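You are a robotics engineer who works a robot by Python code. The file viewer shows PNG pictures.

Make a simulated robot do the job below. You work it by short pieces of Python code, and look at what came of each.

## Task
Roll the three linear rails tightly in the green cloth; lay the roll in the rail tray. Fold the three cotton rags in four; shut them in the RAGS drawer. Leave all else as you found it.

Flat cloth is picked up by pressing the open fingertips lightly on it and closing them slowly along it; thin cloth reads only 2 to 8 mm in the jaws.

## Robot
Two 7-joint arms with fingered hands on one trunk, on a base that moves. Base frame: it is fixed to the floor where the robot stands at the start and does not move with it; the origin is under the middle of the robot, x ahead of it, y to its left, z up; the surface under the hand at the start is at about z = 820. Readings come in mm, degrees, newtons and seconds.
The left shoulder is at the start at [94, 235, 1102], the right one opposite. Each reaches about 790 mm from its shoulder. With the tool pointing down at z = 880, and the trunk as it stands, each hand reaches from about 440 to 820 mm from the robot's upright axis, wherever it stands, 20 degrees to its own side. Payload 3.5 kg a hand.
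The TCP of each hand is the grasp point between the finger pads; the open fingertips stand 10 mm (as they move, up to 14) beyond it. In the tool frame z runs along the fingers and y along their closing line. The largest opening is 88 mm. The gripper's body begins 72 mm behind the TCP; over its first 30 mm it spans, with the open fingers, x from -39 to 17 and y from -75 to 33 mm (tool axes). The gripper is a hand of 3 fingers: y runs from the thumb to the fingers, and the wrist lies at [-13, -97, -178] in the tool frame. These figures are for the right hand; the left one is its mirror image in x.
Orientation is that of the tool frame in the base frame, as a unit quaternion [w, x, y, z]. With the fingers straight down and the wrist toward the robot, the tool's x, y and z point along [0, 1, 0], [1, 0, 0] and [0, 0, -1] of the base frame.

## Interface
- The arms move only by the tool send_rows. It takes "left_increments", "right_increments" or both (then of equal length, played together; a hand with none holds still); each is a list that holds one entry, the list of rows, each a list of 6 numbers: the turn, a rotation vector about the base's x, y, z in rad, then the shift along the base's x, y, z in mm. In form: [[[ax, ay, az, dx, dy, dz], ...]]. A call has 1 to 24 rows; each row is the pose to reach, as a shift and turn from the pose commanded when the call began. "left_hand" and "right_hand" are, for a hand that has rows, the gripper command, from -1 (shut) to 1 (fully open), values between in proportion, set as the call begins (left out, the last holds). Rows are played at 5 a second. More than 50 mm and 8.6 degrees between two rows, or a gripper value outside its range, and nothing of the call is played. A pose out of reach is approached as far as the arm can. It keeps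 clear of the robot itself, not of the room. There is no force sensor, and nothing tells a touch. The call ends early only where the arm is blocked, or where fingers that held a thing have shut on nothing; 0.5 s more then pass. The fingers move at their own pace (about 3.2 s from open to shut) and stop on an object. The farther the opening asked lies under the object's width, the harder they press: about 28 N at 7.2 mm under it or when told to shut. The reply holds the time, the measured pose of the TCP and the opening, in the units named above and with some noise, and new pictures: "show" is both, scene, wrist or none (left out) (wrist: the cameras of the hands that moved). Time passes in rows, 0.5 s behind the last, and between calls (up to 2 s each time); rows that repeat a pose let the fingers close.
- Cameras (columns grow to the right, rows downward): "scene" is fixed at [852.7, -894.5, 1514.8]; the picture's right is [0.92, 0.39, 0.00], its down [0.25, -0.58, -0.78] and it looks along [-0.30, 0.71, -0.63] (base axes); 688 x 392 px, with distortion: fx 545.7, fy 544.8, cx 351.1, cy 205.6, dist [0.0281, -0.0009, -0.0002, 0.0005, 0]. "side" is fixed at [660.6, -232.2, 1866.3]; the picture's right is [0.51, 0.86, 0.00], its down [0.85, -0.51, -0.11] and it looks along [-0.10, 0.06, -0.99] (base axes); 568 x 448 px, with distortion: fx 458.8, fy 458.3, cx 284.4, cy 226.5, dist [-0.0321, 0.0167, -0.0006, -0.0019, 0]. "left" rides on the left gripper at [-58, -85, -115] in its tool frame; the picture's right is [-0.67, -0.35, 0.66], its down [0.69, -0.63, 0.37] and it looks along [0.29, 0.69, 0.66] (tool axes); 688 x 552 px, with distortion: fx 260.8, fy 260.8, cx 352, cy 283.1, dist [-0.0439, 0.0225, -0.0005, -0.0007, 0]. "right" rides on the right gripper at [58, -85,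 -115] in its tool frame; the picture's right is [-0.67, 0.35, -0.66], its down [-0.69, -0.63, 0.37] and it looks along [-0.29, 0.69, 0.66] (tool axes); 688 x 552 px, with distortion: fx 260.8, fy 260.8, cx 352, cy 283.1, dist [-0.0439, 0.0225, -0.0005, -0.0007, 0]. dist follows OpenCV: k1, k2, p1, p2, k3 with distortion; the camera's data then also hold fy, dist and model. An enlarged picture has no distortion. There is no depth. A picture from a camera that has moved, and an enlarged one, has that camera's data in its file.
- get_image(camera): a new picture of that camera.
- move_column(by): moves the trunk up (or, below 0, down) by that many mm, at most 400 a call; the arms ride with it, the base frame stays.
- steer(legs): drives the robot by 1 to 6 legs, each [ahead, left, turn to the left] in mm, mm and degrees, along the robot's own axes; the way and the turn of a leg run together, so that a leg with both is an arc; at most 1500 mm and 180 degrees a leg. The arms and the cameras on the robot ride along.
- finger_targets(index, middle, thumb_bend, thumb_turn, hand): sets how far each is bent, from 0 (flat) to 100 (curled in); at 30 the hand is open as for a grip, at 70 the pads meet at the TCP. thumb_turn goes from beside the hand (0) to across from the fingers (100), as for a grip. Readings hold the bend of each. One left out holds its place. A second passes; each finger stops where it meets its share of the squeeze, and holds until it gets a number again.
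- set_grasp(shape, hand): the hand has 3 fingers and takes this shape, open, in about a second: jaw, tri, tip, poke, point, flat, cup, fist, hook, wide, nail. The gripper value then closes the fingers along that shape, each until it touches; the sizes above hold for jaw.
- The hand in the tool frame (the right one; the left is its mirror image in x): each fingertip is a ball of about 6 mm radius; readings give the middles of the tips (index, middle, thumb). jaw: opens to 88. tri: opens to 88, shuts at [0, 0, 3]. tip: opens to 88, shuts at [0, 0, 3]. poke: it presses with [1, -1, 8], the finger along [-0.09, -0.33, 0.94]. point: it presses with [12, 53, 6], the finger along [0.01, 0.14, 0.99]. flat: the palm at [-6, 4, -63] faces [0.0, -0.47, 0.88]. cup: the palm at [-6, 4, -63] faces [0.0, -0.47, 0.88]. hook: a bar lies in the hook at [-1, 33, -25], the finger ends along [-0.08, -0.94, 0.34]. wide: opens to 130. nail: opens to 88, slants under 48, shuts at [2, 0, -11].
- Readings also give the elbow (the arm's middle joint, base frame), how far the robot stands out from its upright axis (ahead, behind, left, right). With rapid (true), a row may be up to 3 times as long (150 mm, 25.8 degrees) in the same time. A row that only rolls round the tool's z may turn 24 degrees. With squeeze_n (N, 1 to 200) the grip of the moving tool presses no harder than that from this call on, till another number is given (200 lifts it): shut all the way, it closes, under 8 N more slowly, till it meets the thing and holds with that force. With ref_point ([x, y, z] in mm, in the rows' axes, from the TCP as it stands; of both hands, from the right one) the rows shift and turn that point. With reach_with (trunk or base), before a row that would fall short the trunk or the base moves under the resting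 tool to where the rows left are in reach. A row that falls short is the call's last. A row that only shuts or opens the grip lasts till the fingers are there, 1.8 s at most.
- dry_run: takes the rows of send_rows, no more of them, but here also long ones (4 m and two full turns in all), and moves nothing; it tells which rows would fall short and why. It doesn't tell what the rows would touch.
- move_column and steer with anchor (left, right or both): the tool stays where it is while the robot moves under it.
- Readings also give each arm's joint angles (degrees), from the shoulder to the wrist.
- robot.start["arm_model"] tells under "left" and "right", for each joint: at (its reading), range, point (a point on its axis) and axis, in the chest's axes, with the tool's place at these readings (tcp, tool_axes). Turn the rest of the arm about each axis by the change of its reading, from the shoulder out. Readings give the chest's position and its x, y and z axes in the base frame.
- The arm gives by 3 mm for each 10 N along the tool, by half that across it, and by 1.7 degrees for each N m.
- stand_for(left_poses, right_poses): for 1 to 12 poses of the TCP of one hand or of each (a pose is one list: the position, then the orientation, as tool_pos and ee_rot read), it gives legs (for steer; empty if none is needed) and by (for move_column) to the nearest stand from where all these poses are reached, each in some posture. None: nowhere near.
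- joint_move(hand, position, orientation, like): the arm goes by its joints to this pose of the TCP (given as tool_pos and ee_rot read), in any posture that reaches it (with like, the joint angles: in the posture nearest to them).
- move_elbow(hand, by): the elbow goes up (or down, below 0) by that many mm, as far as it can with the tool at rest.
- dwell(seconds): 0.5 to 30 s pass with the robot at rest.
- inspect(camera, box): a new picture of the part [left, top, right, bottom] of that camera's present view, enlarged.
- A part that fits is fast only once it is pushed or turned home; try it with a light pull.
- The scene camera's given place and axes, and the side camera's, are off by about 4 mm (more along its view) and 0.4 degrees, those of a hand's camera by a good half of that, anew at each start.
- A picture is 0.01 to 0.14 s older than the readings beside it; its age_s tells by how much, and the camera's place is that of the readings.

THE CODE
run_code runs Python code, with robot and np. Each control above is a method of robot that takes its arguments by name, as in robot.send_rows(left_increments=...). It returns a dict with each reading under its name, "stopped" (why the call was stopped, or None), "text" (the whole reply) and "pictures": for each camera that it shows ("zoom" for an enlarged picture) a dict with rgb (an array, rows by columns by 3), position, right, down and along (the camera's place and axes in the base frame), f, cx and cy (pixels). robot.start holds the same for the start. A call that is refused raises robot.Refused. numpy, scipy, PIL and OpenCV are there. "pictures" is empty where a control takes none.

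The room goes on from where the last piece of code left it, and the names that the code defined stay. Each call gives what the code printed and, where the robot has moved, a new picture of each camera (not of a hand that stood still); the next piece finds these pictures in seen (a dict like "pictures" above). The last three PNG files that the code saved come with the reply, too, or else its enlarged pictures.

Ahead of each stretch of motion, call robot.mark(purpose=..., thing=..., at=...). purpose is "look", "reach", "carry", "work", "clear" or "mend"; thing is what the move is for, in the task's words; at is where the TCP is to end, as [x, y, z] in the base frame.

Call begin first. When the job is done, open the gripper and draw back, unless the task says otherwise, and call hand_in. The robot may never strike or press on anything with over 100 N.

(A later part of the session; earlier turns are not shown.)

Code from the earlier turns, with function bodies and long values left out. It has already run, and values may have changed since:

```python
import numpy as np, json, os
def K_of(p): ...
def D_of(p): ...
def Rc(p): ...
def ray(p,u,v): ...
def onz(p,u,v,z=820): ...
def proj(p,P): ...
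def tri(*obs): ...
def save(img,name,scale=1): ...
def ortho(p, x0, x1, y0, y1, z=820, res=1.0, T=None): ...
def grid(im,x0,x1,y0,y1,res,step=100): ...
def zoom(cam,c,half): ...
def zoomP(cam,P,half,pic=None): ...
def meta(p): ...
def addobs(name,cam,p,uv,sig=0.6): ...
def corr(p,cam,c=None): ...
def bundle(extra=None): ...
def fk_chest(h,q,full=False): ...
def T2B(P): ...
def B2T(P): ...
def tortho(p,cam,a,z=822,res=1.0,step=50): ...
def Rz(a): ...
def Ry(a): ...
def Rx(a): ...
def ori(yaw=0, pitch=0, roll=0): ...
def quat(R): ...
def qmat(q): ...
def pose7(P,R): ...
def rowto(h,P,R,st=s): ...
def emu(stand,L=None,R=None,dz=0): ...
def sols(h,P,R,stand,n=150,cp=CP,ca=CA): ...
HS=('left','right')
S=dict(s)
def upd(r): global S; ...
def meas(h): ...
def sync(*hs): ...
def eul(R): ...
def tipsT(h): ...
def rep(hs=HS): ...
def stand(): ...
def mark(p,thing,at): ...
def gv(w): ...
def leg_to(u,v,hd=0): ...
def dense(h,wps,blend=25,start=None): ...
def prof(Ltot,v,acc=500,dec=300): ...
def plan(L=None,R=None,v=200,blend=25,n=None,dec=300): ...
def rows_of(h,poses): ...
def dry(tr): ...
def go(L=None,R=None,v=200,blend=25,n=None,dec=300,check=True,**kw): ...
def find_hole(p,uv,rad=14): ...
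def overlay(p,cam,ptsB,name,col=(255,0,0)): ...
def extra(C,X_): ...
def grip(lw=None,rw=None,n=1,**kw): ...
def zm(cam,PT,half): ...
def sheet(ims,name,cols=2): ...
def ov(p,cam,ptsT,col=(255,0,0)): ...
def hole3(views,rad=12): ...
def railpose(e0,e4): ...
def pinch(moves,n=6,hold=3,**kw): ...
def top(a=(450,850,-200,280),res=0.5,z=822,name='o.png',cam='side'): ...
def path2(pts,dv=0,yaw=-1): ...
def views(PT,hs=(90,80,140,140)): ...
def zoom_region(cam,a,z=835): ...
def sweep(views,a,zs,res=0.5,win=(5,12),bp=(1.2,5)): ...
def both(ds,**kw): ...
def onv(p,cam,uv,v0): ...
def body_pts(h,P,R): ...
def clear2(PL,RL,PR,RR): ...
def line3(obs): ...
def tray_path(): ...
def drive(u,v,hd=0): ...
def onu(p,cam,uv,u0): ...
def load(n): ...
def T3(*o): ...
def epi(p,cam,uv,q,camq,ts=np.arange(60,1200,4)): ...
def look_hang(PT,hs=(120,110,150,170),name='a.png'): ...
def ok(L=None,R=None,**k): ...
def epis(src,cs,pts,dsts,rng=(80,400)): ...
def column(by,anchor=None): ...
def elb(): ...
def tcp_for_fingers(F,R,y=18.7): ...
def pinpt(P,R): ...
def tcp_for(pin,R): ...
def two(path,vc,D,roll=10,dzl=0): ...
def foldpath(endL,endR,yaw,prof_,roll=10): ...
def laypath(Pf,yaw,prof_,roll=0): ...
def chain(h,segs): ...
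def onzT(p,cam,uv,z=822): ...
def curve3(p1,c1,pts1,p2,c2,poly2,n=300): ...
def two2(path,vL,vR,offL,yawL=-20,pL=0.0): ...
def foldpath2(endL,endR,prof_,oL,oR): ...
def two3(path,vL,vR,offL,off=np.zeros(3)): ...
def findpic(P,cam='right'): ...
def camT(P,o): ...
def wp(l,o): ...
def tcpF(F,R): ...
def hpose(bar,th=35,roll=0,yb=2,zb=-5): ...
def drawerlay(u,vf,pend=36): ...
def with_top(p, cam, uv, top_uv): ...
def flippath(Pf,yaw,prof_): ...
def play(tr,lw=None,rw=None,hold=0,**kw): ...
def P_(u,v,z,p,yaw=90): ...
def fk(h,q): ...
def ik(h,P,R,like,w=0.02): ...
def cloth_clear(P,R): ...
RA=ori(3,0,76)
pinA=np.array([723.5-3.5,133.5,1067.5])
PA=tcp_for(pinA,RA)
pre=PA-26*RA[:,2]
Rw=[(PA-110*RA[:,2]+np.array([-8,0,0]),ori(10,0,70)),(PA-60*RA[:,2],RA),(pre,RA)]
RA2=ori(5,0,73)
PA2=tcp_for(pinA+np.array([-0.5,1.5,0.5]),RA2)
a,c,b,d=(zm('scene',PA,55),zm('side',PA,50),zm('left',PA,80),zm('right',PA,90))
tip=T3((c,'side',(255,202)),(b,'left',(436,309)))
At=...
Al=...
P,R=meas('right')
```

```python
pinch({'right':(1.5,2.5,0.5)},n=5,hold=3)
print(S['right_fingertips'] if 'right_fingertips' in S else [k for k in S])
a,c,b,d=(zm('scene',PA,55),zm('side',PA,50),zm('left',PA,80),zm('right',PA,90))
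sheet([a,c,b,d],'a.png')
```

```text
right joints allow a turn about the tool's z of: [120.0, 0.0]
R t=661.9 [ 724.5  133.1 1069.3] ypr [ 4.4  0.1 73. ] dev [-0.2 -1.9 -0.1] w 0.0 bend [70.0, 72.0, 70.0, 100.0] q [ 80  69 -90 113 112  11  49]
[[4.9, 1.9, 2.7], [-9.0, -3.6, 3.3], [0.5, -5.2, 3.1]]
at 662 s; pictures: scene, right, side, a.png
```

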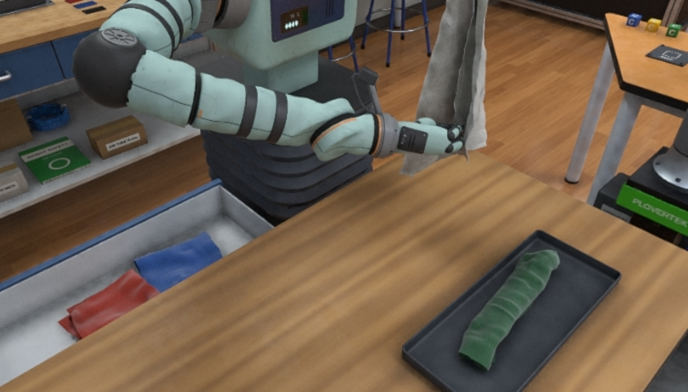

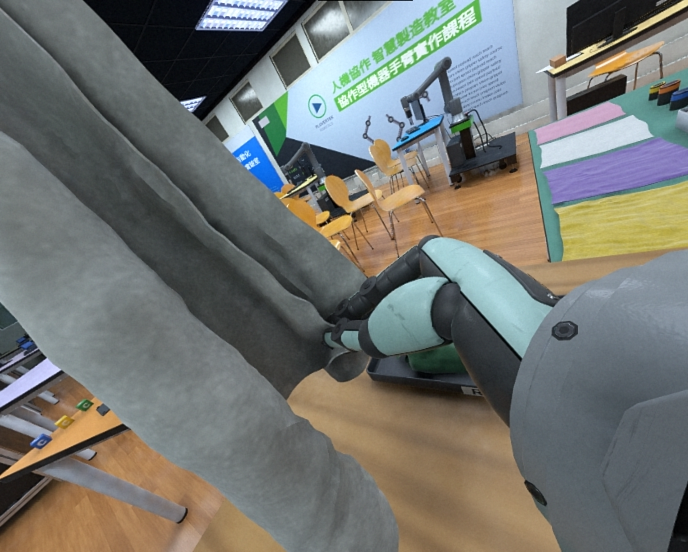

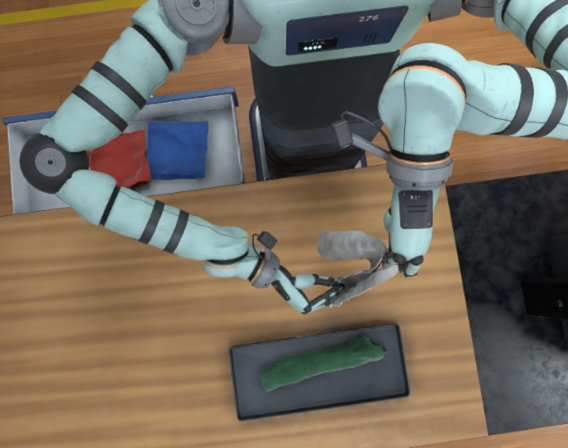

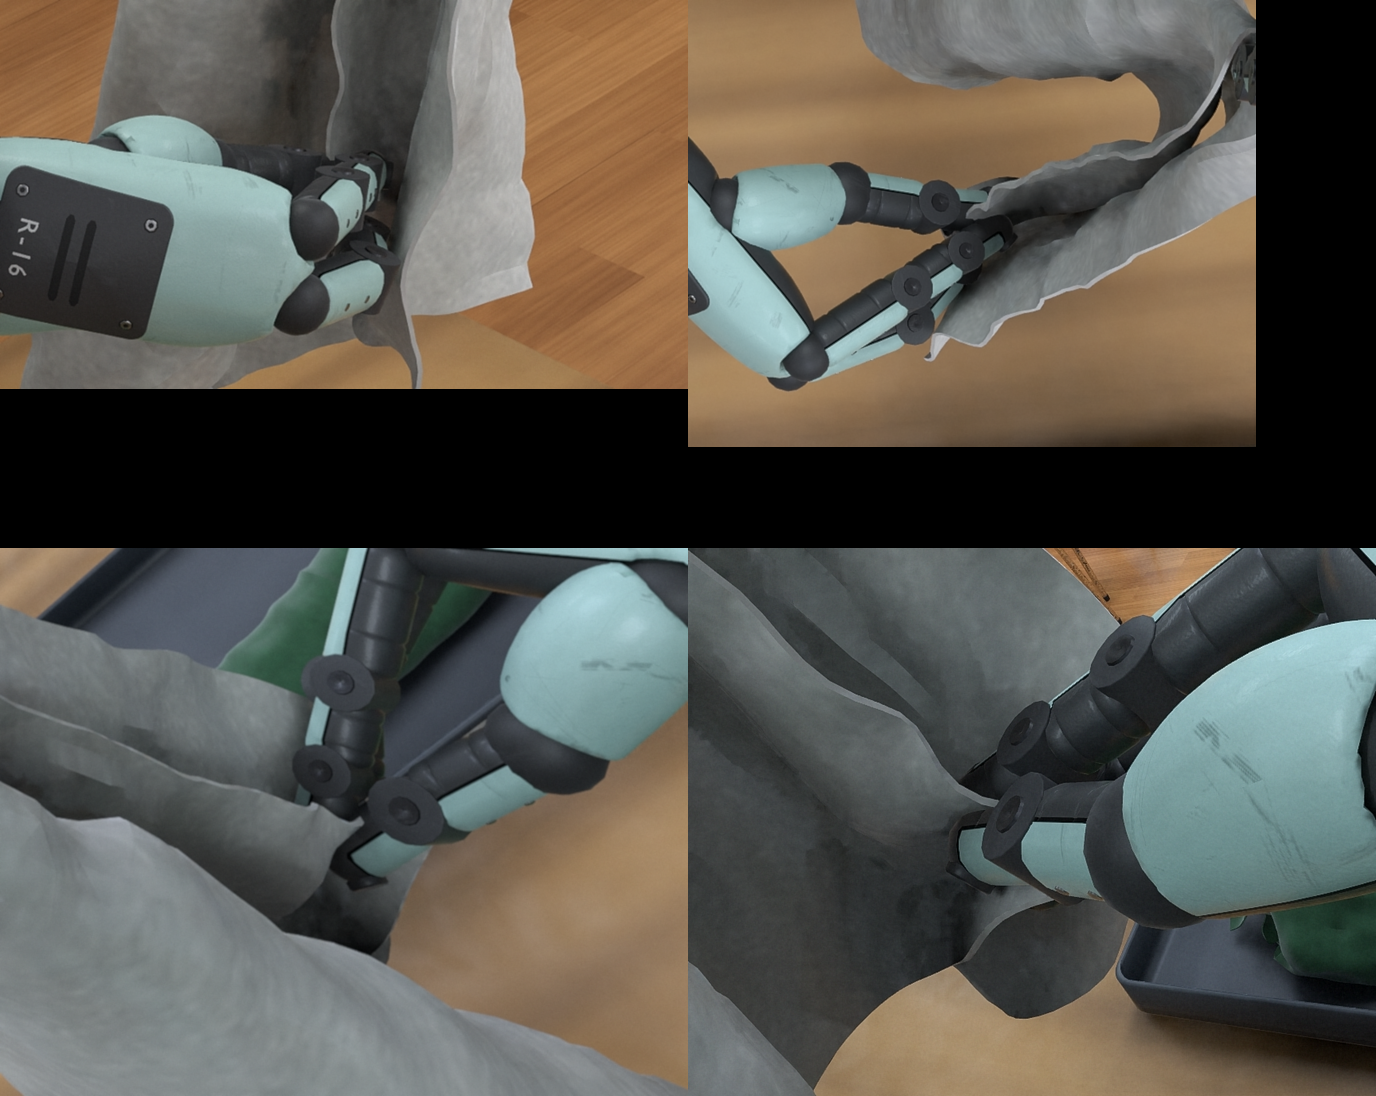

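```python
print(np.linalg.norm(pinpt(*meas('left'))-pinpt(*meas('right'))))
D=243
Lw=[wp([728,212,1265],(-3,-10,-4))]+two([(785,1150,0)],110,D)[0]
Rw=[wp([718,55,1125],(6,0,42))]+two([(785,1150,0)],110,D)[1]
tr=plan(Lw,Rw,v=130,dec=200)
print(dry(tr))
print([round(np.linalg.norm(pinpt(*tr['left'][k])-pinpt(*tr['right'][k]))) for k in range(len(tr['left']))])
for h in HS:
    q=np.array(S[h+'_joint angles'])
    for k in range(len(tr[h])):
        q,e=ik(h,*tr[h][k],q)
        if k%3==0 or k==len(tr[h])-1: print(h,k,np.round(q),round(e,1))
```

```text
246.73144092917883
dry(16 rows): every row is in reach
True
[241, 229, 218, 210, 204, 200, 198, 198, 200, 204, 211, 219, 228, 236, 241, 243]
left 0 [ 115.   40.  -57.  102.  104. -121.  119.] 0.0
left 3 [ 108.   43.  -55.  100.  104. -118.  113.] 0.0
left 6 [ 102.   43.  -54.   98.  102. -114.  109.] 0.0
left 9 [  96.   42.  -54.   95.   98. -109.  106.] 0.0
left 12 [  91.   41.  -53.   92.   95. -105.  102.] 0.0
left 15 [  90.   41.  -53.   91.   94. -103.  100.] 0.0
right 0 [ 79.  69. -88. 112. 111.   7.  51.] 0.0
right 3 [ 102.   76. -107.  114.  118.   -0.   51.] 0.0
right 6 [ 119.   79. -118.  114.  117.  -14.   57.] 0.0
right 9 [ 128.   75. -123.  109.  115.  -27.   63.] 0.0
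right 12 [ 132.   69. -126.  102.  115.  -38.   66.] 0.0
right 15 [ 134.   66. -128.   98.  115.  -43.   66.] 0.0
at 662 s; pictures: scene, side
```

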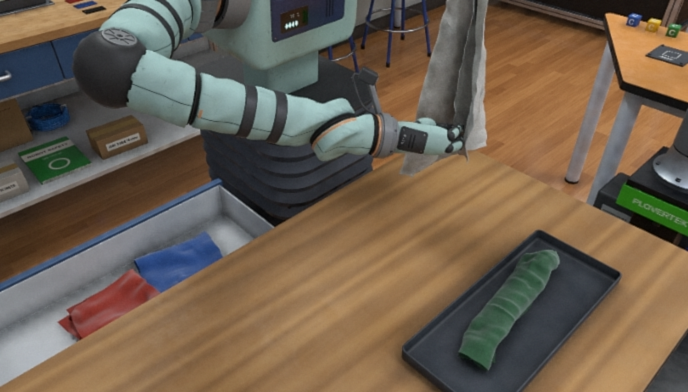

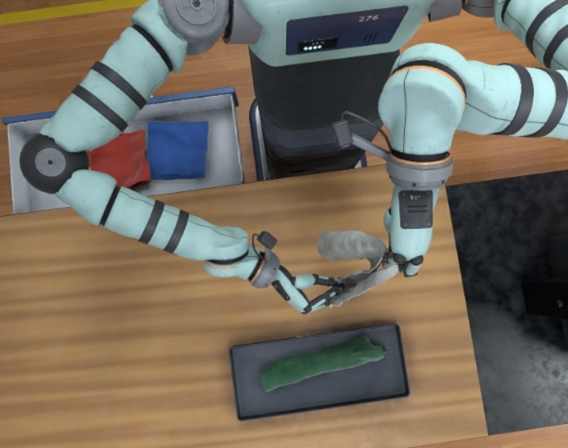

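```python
mark('work','grey rag',[785,110,1150])
play(tr);elb()
a,c,b,d=look_hang(np.array([785,110,1020.]),hs=(200,130,340,340))
```

```text
left joints allow a turn about the tool's z of: [120.0, -80.0]
right joints allow a turn about the tool's z of: [100.0, -110.0]
L t=665.4 [ 788.3  232.6 1152.9] ypr [ 0.1 -0.2 -9.9] dev [-0.2  0.6 -0.1] w 0.0 bend [72.0, 71.0, 70.0, 100.0] q [  90   41  -53   92   94 -104  102]
R t=665.4 [ 788.5  -13.7 1153.1] ypr [-0.3 -0.3 10.2] dev [ 0.  -1.7  0.1] w 0.0 bend [69.0, 74.0, 70.0, 100.0] q [ 132   69 -123   99  111  -46   70]
elbows [[565.0, 519.0, 1234.0], [454.0, -212.0, 1398.0]]
at 666 s; pictures: scene, right, left, side, a.png
```

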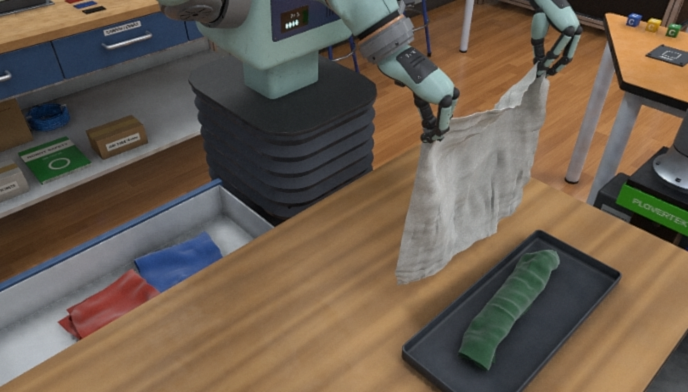

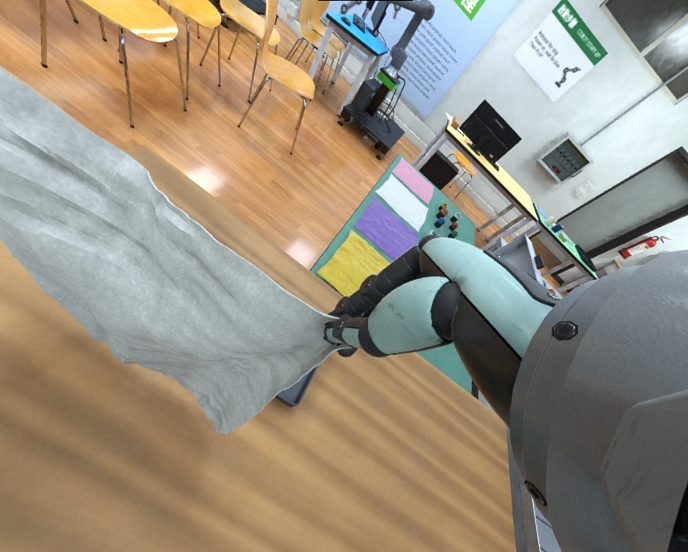

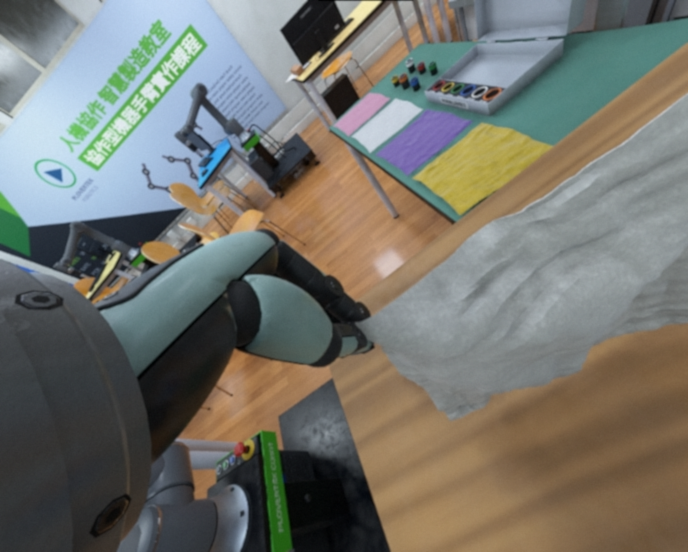

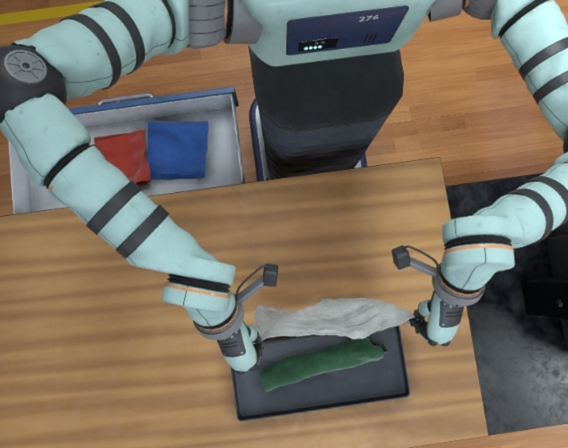

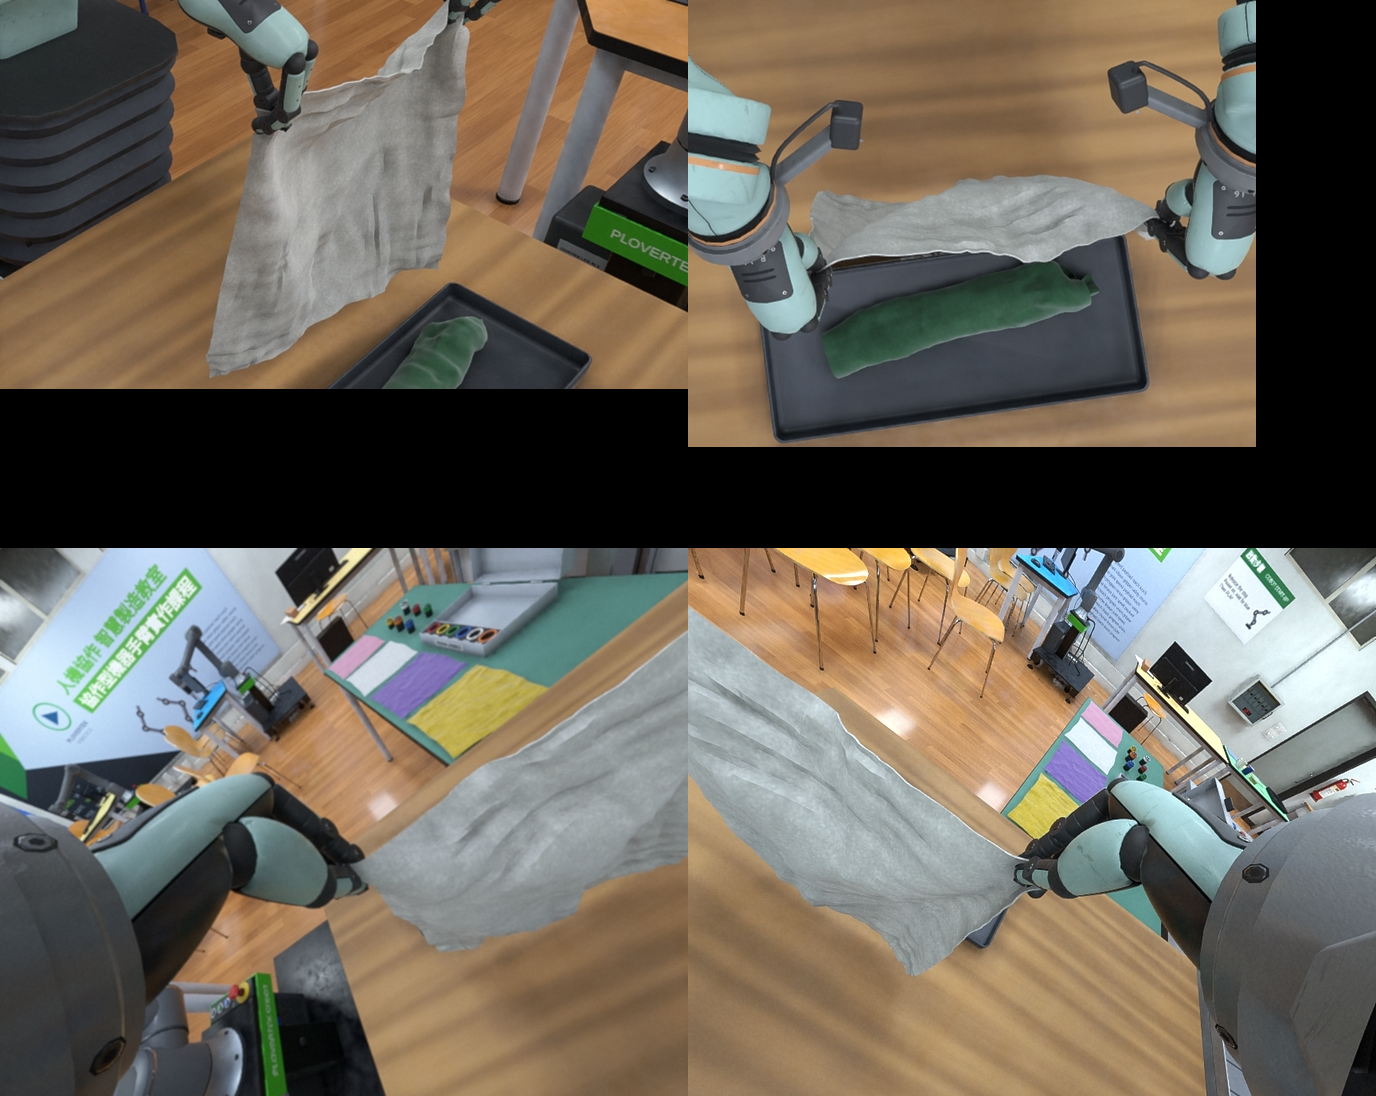

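```python
print(S['left_fingertips'],S['right_fingertips'])
a=zm('scene',np.array([780,110,940.]),110);c=zm('side',np.array([780,110,950.]),100)
b=robot.get_image(camera='left')['pictures']['left'];d=robot.get_image(camera='right')['pictures']['right']
sheet([a,c,b,d],'a.png')
```

```text
[[-4.4, -3.0, 0.3], [10.1, 0.0, 4.6], [4.0, -1.5, 2.2]] [[5.5, 3.4, 4.8], [-8.9, -6.2, 1.3], [2.6, -2.2, 3.0]]
at 667 s; pictures: a.png
```

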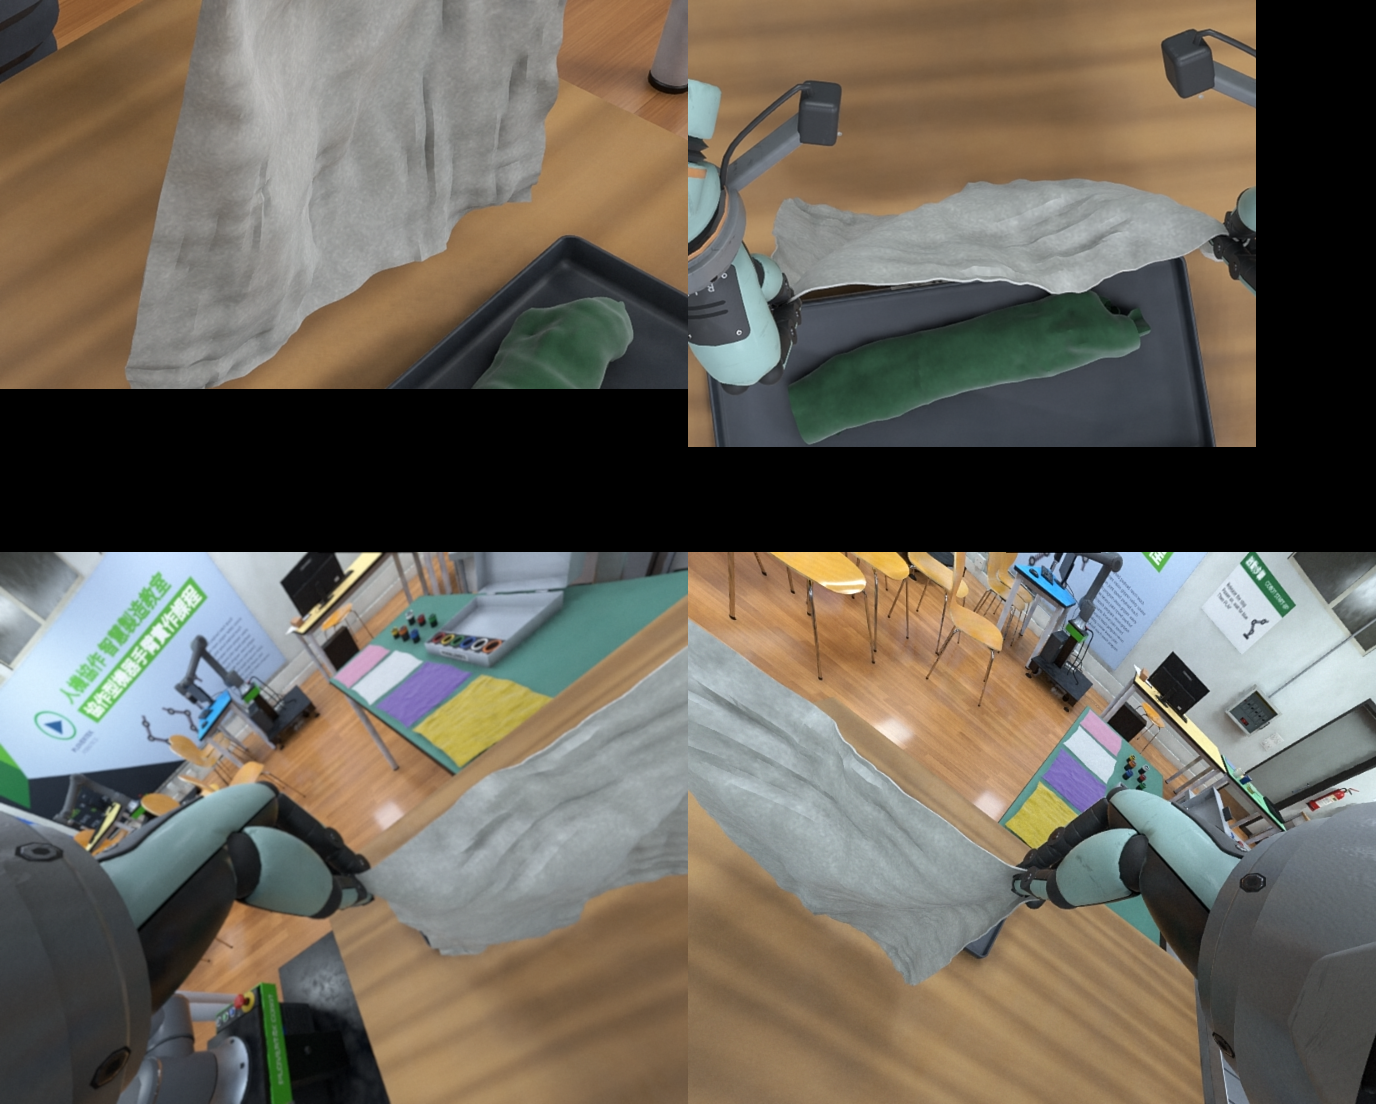

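```python
print('BR',T3((a,'scene',(127,376)),(c,'side',(102,200)),(d,'right',(224,432))))
print('BL',T3((a,'scene',(531,201)),(b,'left',(440,401))))
print('mid',T3((a,'scene',(447,248)),(c,'side',(281,183)),(b,'left',(577,367))))
D=246
L_,R_=two([(748,1124,2),(682,1068,6),(616,1006,12),(554,957,16)],110,D)
tr=plan(L_,R_,v=170,dec=250);print(dry(tr))
for h in HS:
    q=np.array(S[h+'_joint angles'])
    for k in range(len(tr[h])):
        q,e=ik(h,*tr[h][k],q)
    print(h,k,np.round(q),round(e,1),np.round(fk(h,q)[2][3]))
```

```text
BR (array([749.6, -19.7, 877. ]), array([1.1, 1.5, 0.4]))
BL (array([812.6, 264. , 865.1]), array([1.4, 1.4]))
mid (array([778.2, 124.6, 905.9]), array([50.2, 25.1, 25.5]))
dry(12 rows): every row is in reach
True
left 11 [  71.   45.  -70.  133.   89. -108.  140.] 0.0 [ 540.  563. 1143.]
right 11 [ 116.   78. -132.  142.   64.  -49.  117.] 0.0 [ 443. -266. 1336.]
at 667 s; pictures: scene, side
```

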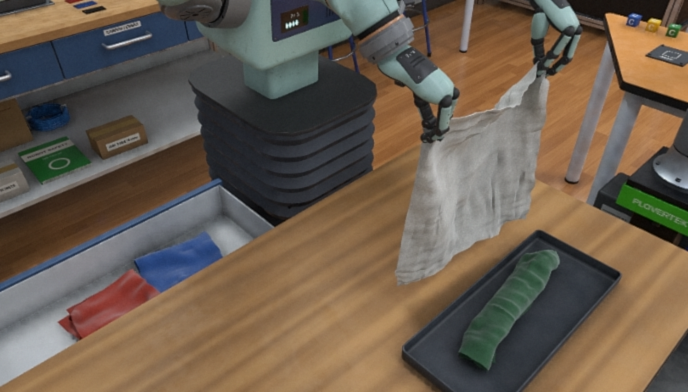

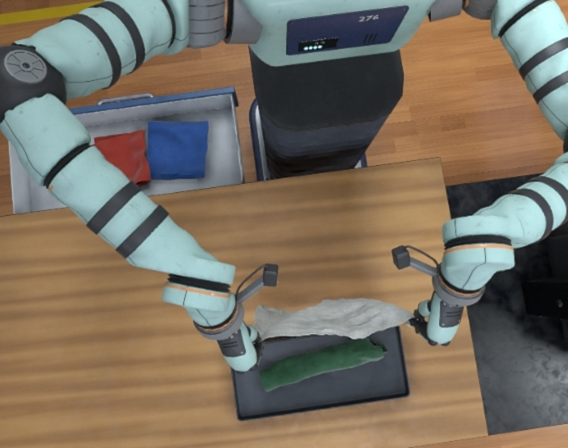

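```python
D=247;vc=110
prof_=[(776,815,1116,0),(748,787,1096,2),(706,738,1085,4),(680,701,1070,6),(648,660,1045,9),(606,611,1005,12),(552,552,957,16)]
L_=[];R_=[]
for ul,ur,z,p in prof_:
    dv=np.sqrt(D**2-(ur-ul)**2);yw=np.degrees(np.arctan2(ur-ul,dv))
    L_.append(wp([ul,vc+dv/2,z],(yw,p,-10)));R_.append(wp([ur,vc-dv/2,z],(yw,p,10)))
tr=plan(L_,R_,v=150,dec=250,blend=18)
dd=[round(np.linalg.norm(pinpt(*tr['left'][k])-pinpt(*tr['right'][k]))) for k in range(len(tr['left']))];print(dd)
assert max(dd)<=251 and dry(tr)
mark('work','grey rag',[552,110,957])
play(tr);elb();print(S['left_fingertips'],S['right_fingertips'])
top((480,820,-90,310),0.5,name='t.png')
a,c,b,d=look_hang(np.array([640,110,850.]),hs=(130,110,340,340))
```

```text
[243, 245, 246, 246, 246, 247, 247, 247, 247, 247, 247, 247, 247, 247, 247]
dry(15 rows): every row is in reach
left joints allow a turn about the tool's z of: [160.0, -20.0]
right joints allow a turn about the tool's z of: [100.0, -30.0]
L t=671.1 [555.9 234.1 959. ] ypr [ 0.3 16.2 -9.9] dev [-0.3  0.1  0.1] w 0.0 bend [72.0, 71.0, 70.0, 100.0] q [  72   45  -71  134   89 -108  141]
R t=671.1 [555.8 -15.9 958.5] ypr [-0.2 15.5 10. ] dev [-0.4 -1.9 -0.4] w 0.0 bend [68.0, 74.0, 70.0, 100.0] q [ 110   82 -125  144   66  -54  116]
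elbows [[540.0, 563.0, 1147.0], [433.0, -281.0, 1319.0]]
[[-4.4, -3.0, 0.3], [9.2, 1.3, 3.8], [4.0, -1.5, 2.2]] [[6.2, 4.5, 3.8], [-8.9, -6.2, 1.3], [2.0, -2.5, 1.9]]
at 671 s; pictures: scene, right, left, side, t.png, a.png
```

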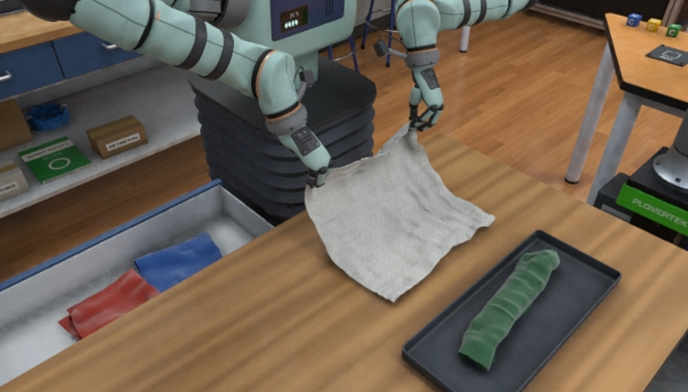

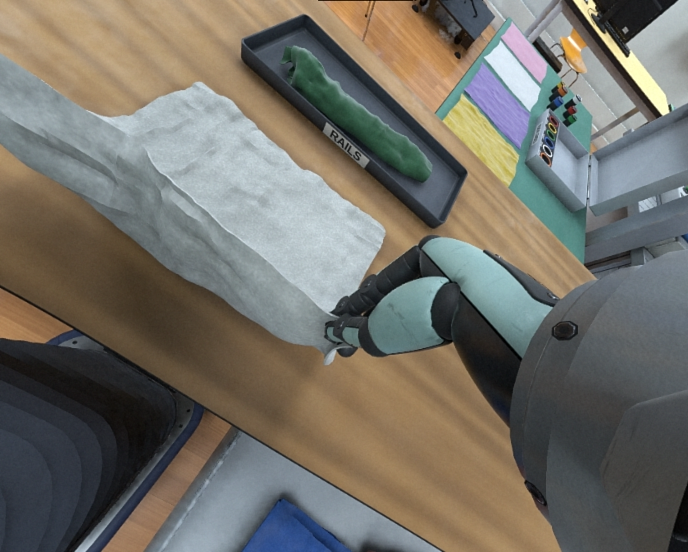

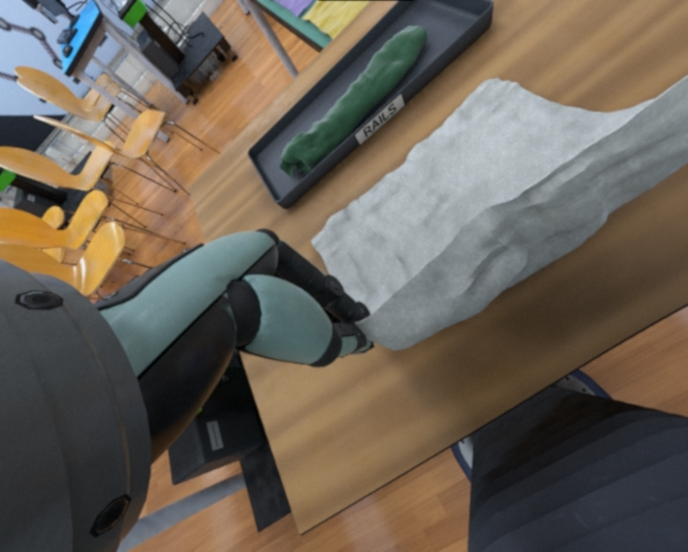

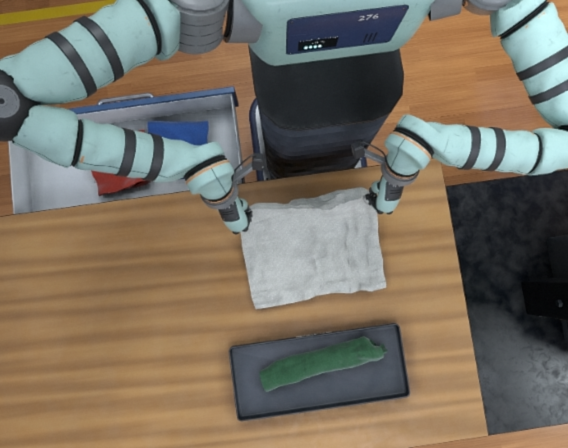

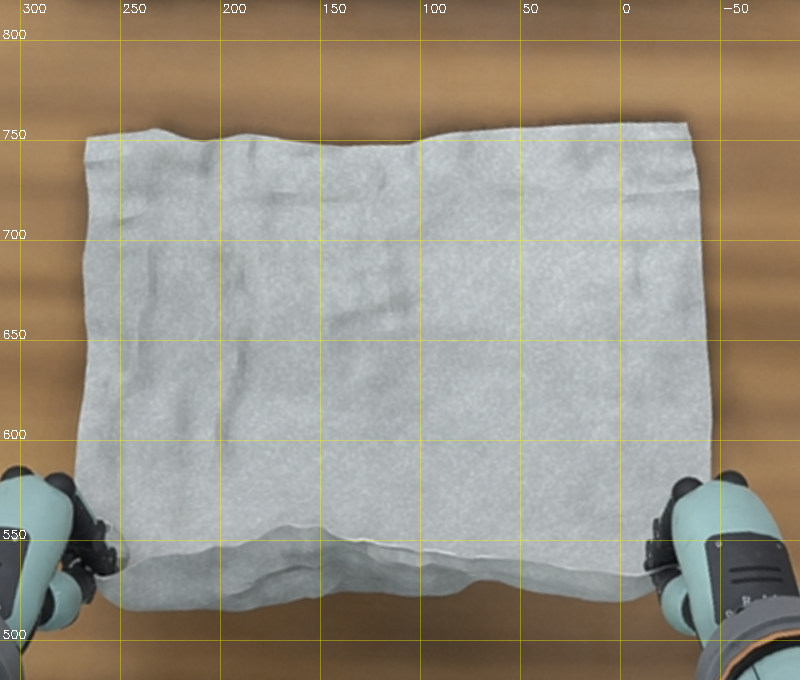

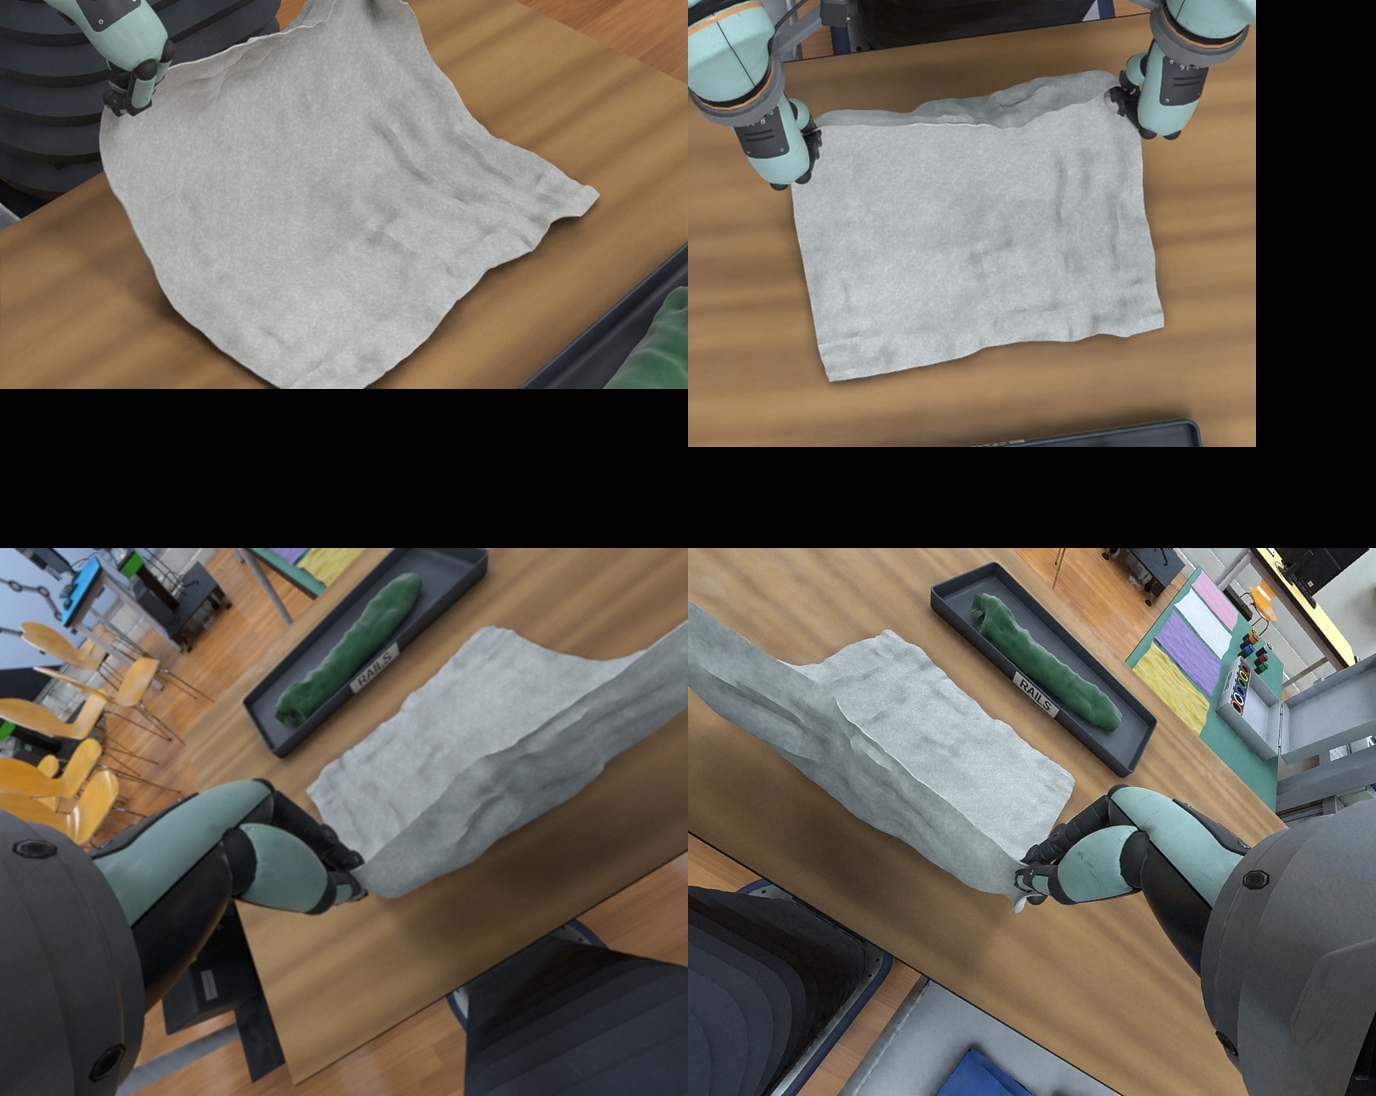

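```python
endL=np.array([736,243.]);endR=np.array([743,-12.])
L_,R_=foldpath(endL,endR,1.4,[(0.4,950,24),(0.75,906,34),(0.96,856,40)])
tr=plan(L_,R_,v=130,dec=250)
assert dry(tr)
mark('work','grey rag',[740,115,845])
play(tr);elb();print(S['left_fingertips'],S['right_fingertips'])
top((520,820,-90,310),0.5,name='t.png')
a,c,b,d=look_hang(np.array([700,110,830.]),hs=(120,100,340,340))
```

```text
dry(11 rows): every row is in reach
left joints allow a turn about the tool's z of: [70.0, -50.0]
right joints allow a turn about the tool's z of: [70.0, -60.0]
L t=674.3 [733.2 243.6 856.1] ypr [ 1.6 40.1 -9.8] dev [0.  0.4 0.1] w 0.0 bend [72.0, 71.0, 70.0, 100.0] q [ 68  26 -62  62 104 -96  83]
R t=674.3 [739.4 -14.5 855.6] ypr [ 1.3 39.3  9.9] dev [-0.5 -2.  -0.4] w 0.0 bend [66.0, 75.0, 70.0, 100.0] q [  88   46 -110   68  135  -62   50]
elbows [[553.0, 476.0, 1094.0], [554.0, -166.0, 1207.0]]
[[-4.5, -3.6, 2.0], [9.2, 1.3, 3.8], [2.8, -0.6, 2.0]] [[6.0, 5.4, 3.7], [-9.2, -8.0, 0.2], [2.8, 0.1, 2.1]]
at 674 s; pictures: scene, right, left, side, t.png, a.png
```

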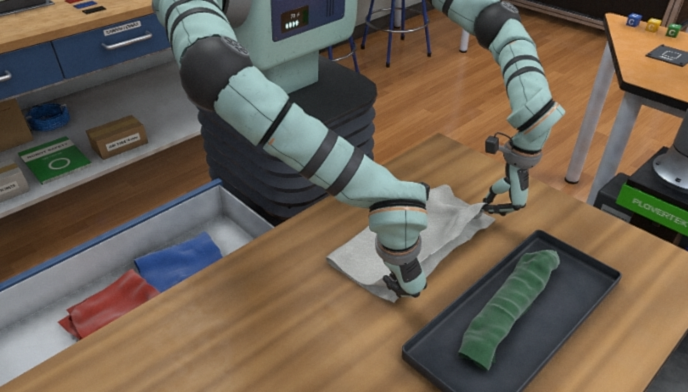

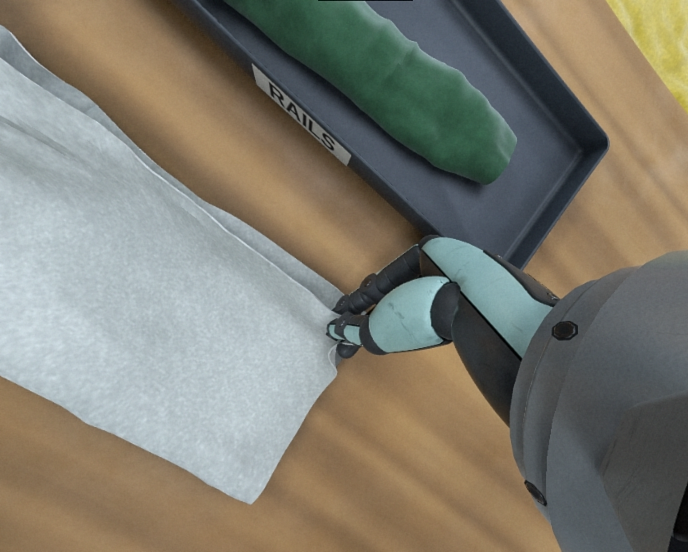

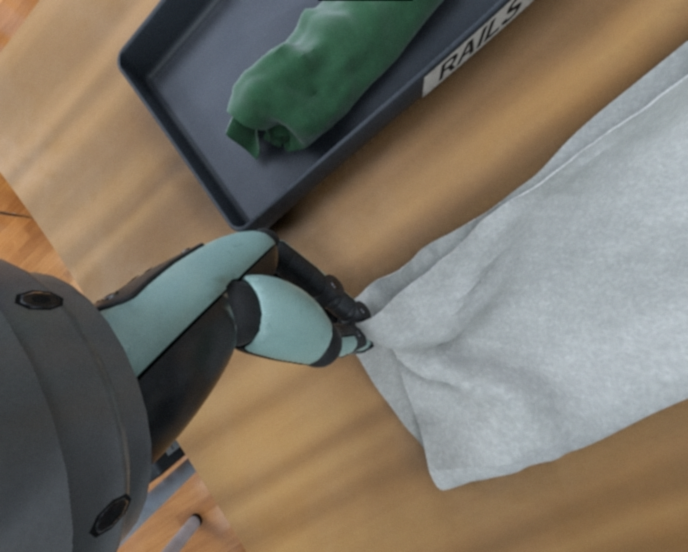

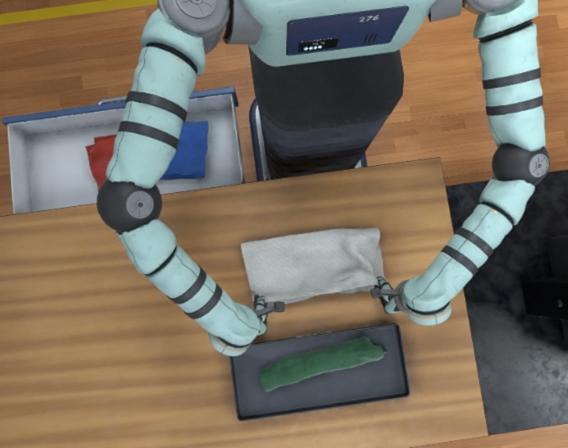

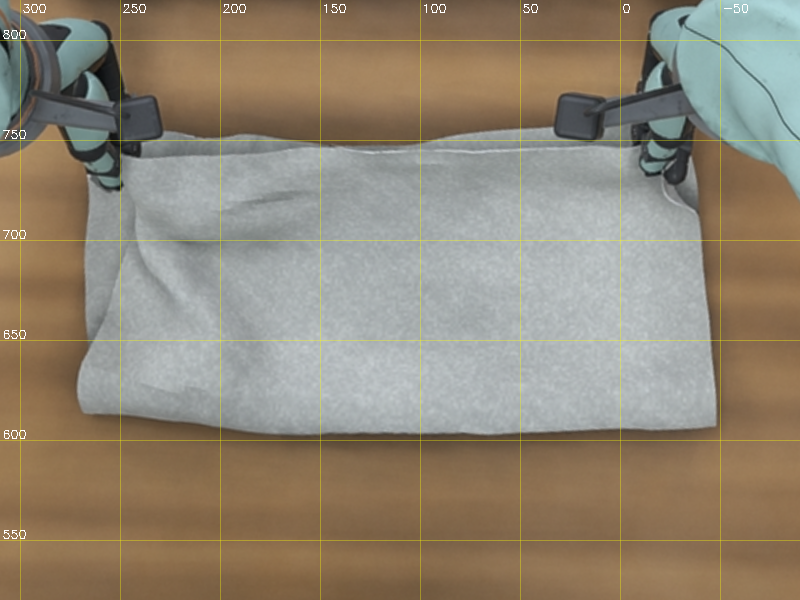

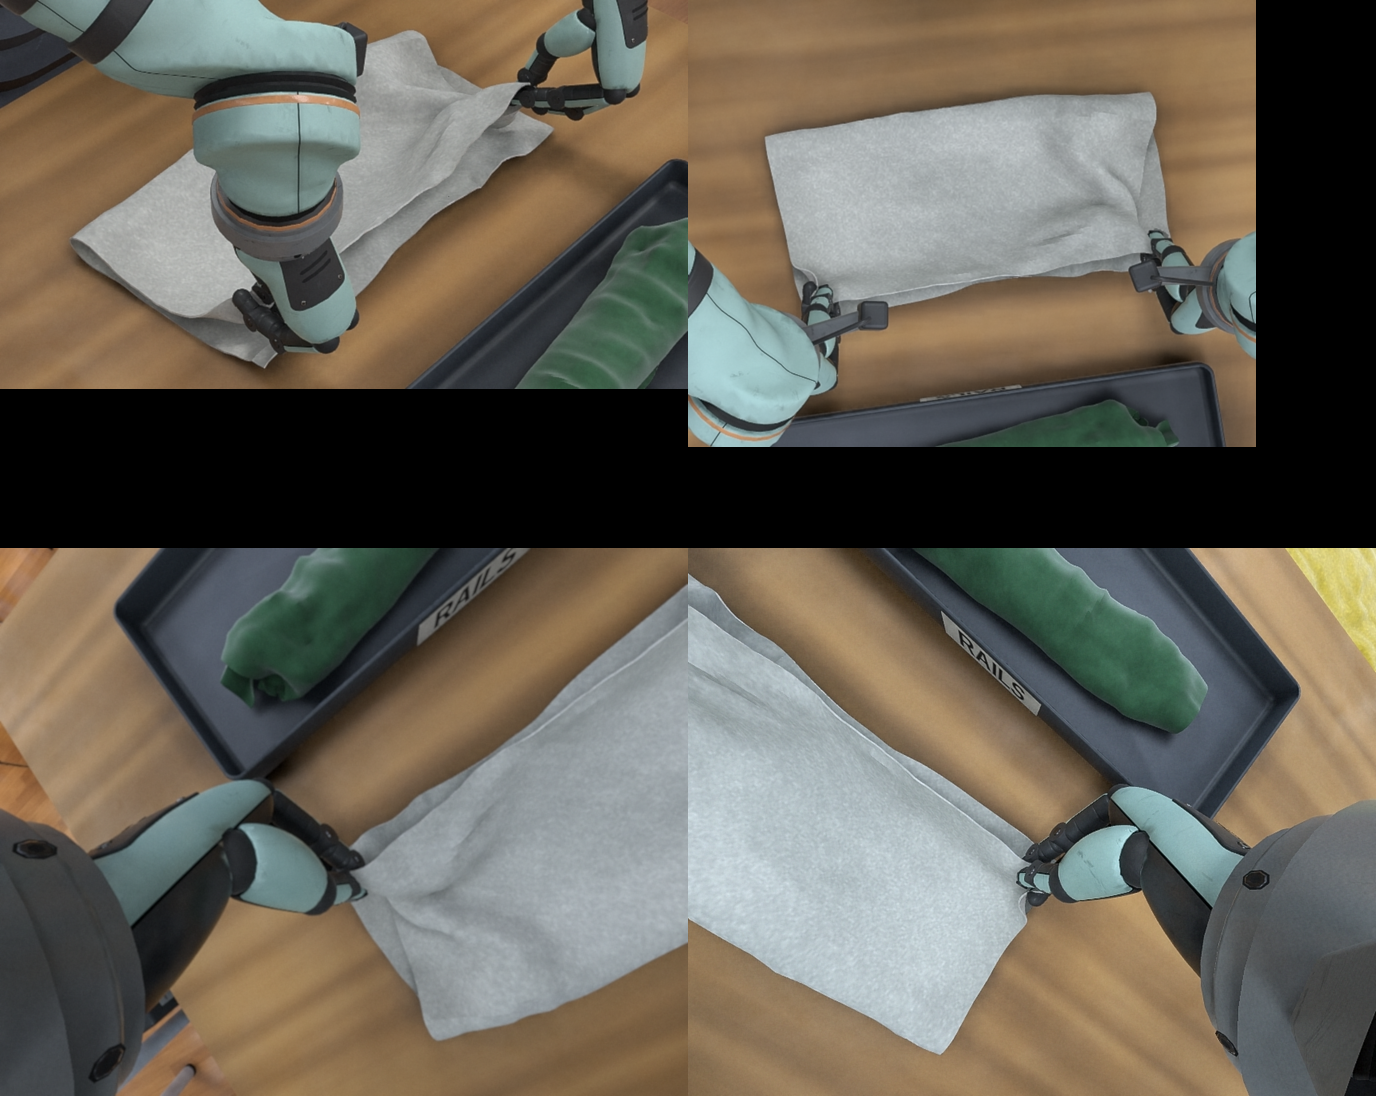

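```python
PT=np.array([700,245,840.])
a=zm('scene',PT,45);c=zm('side',PT,42);b=zm('left',PT,110);d=zm('right',np.array([730,-15,850.]),90)
sheet([a,c,b,d],'a.png')
```

```text
at 674 s; pictures: a.png
```

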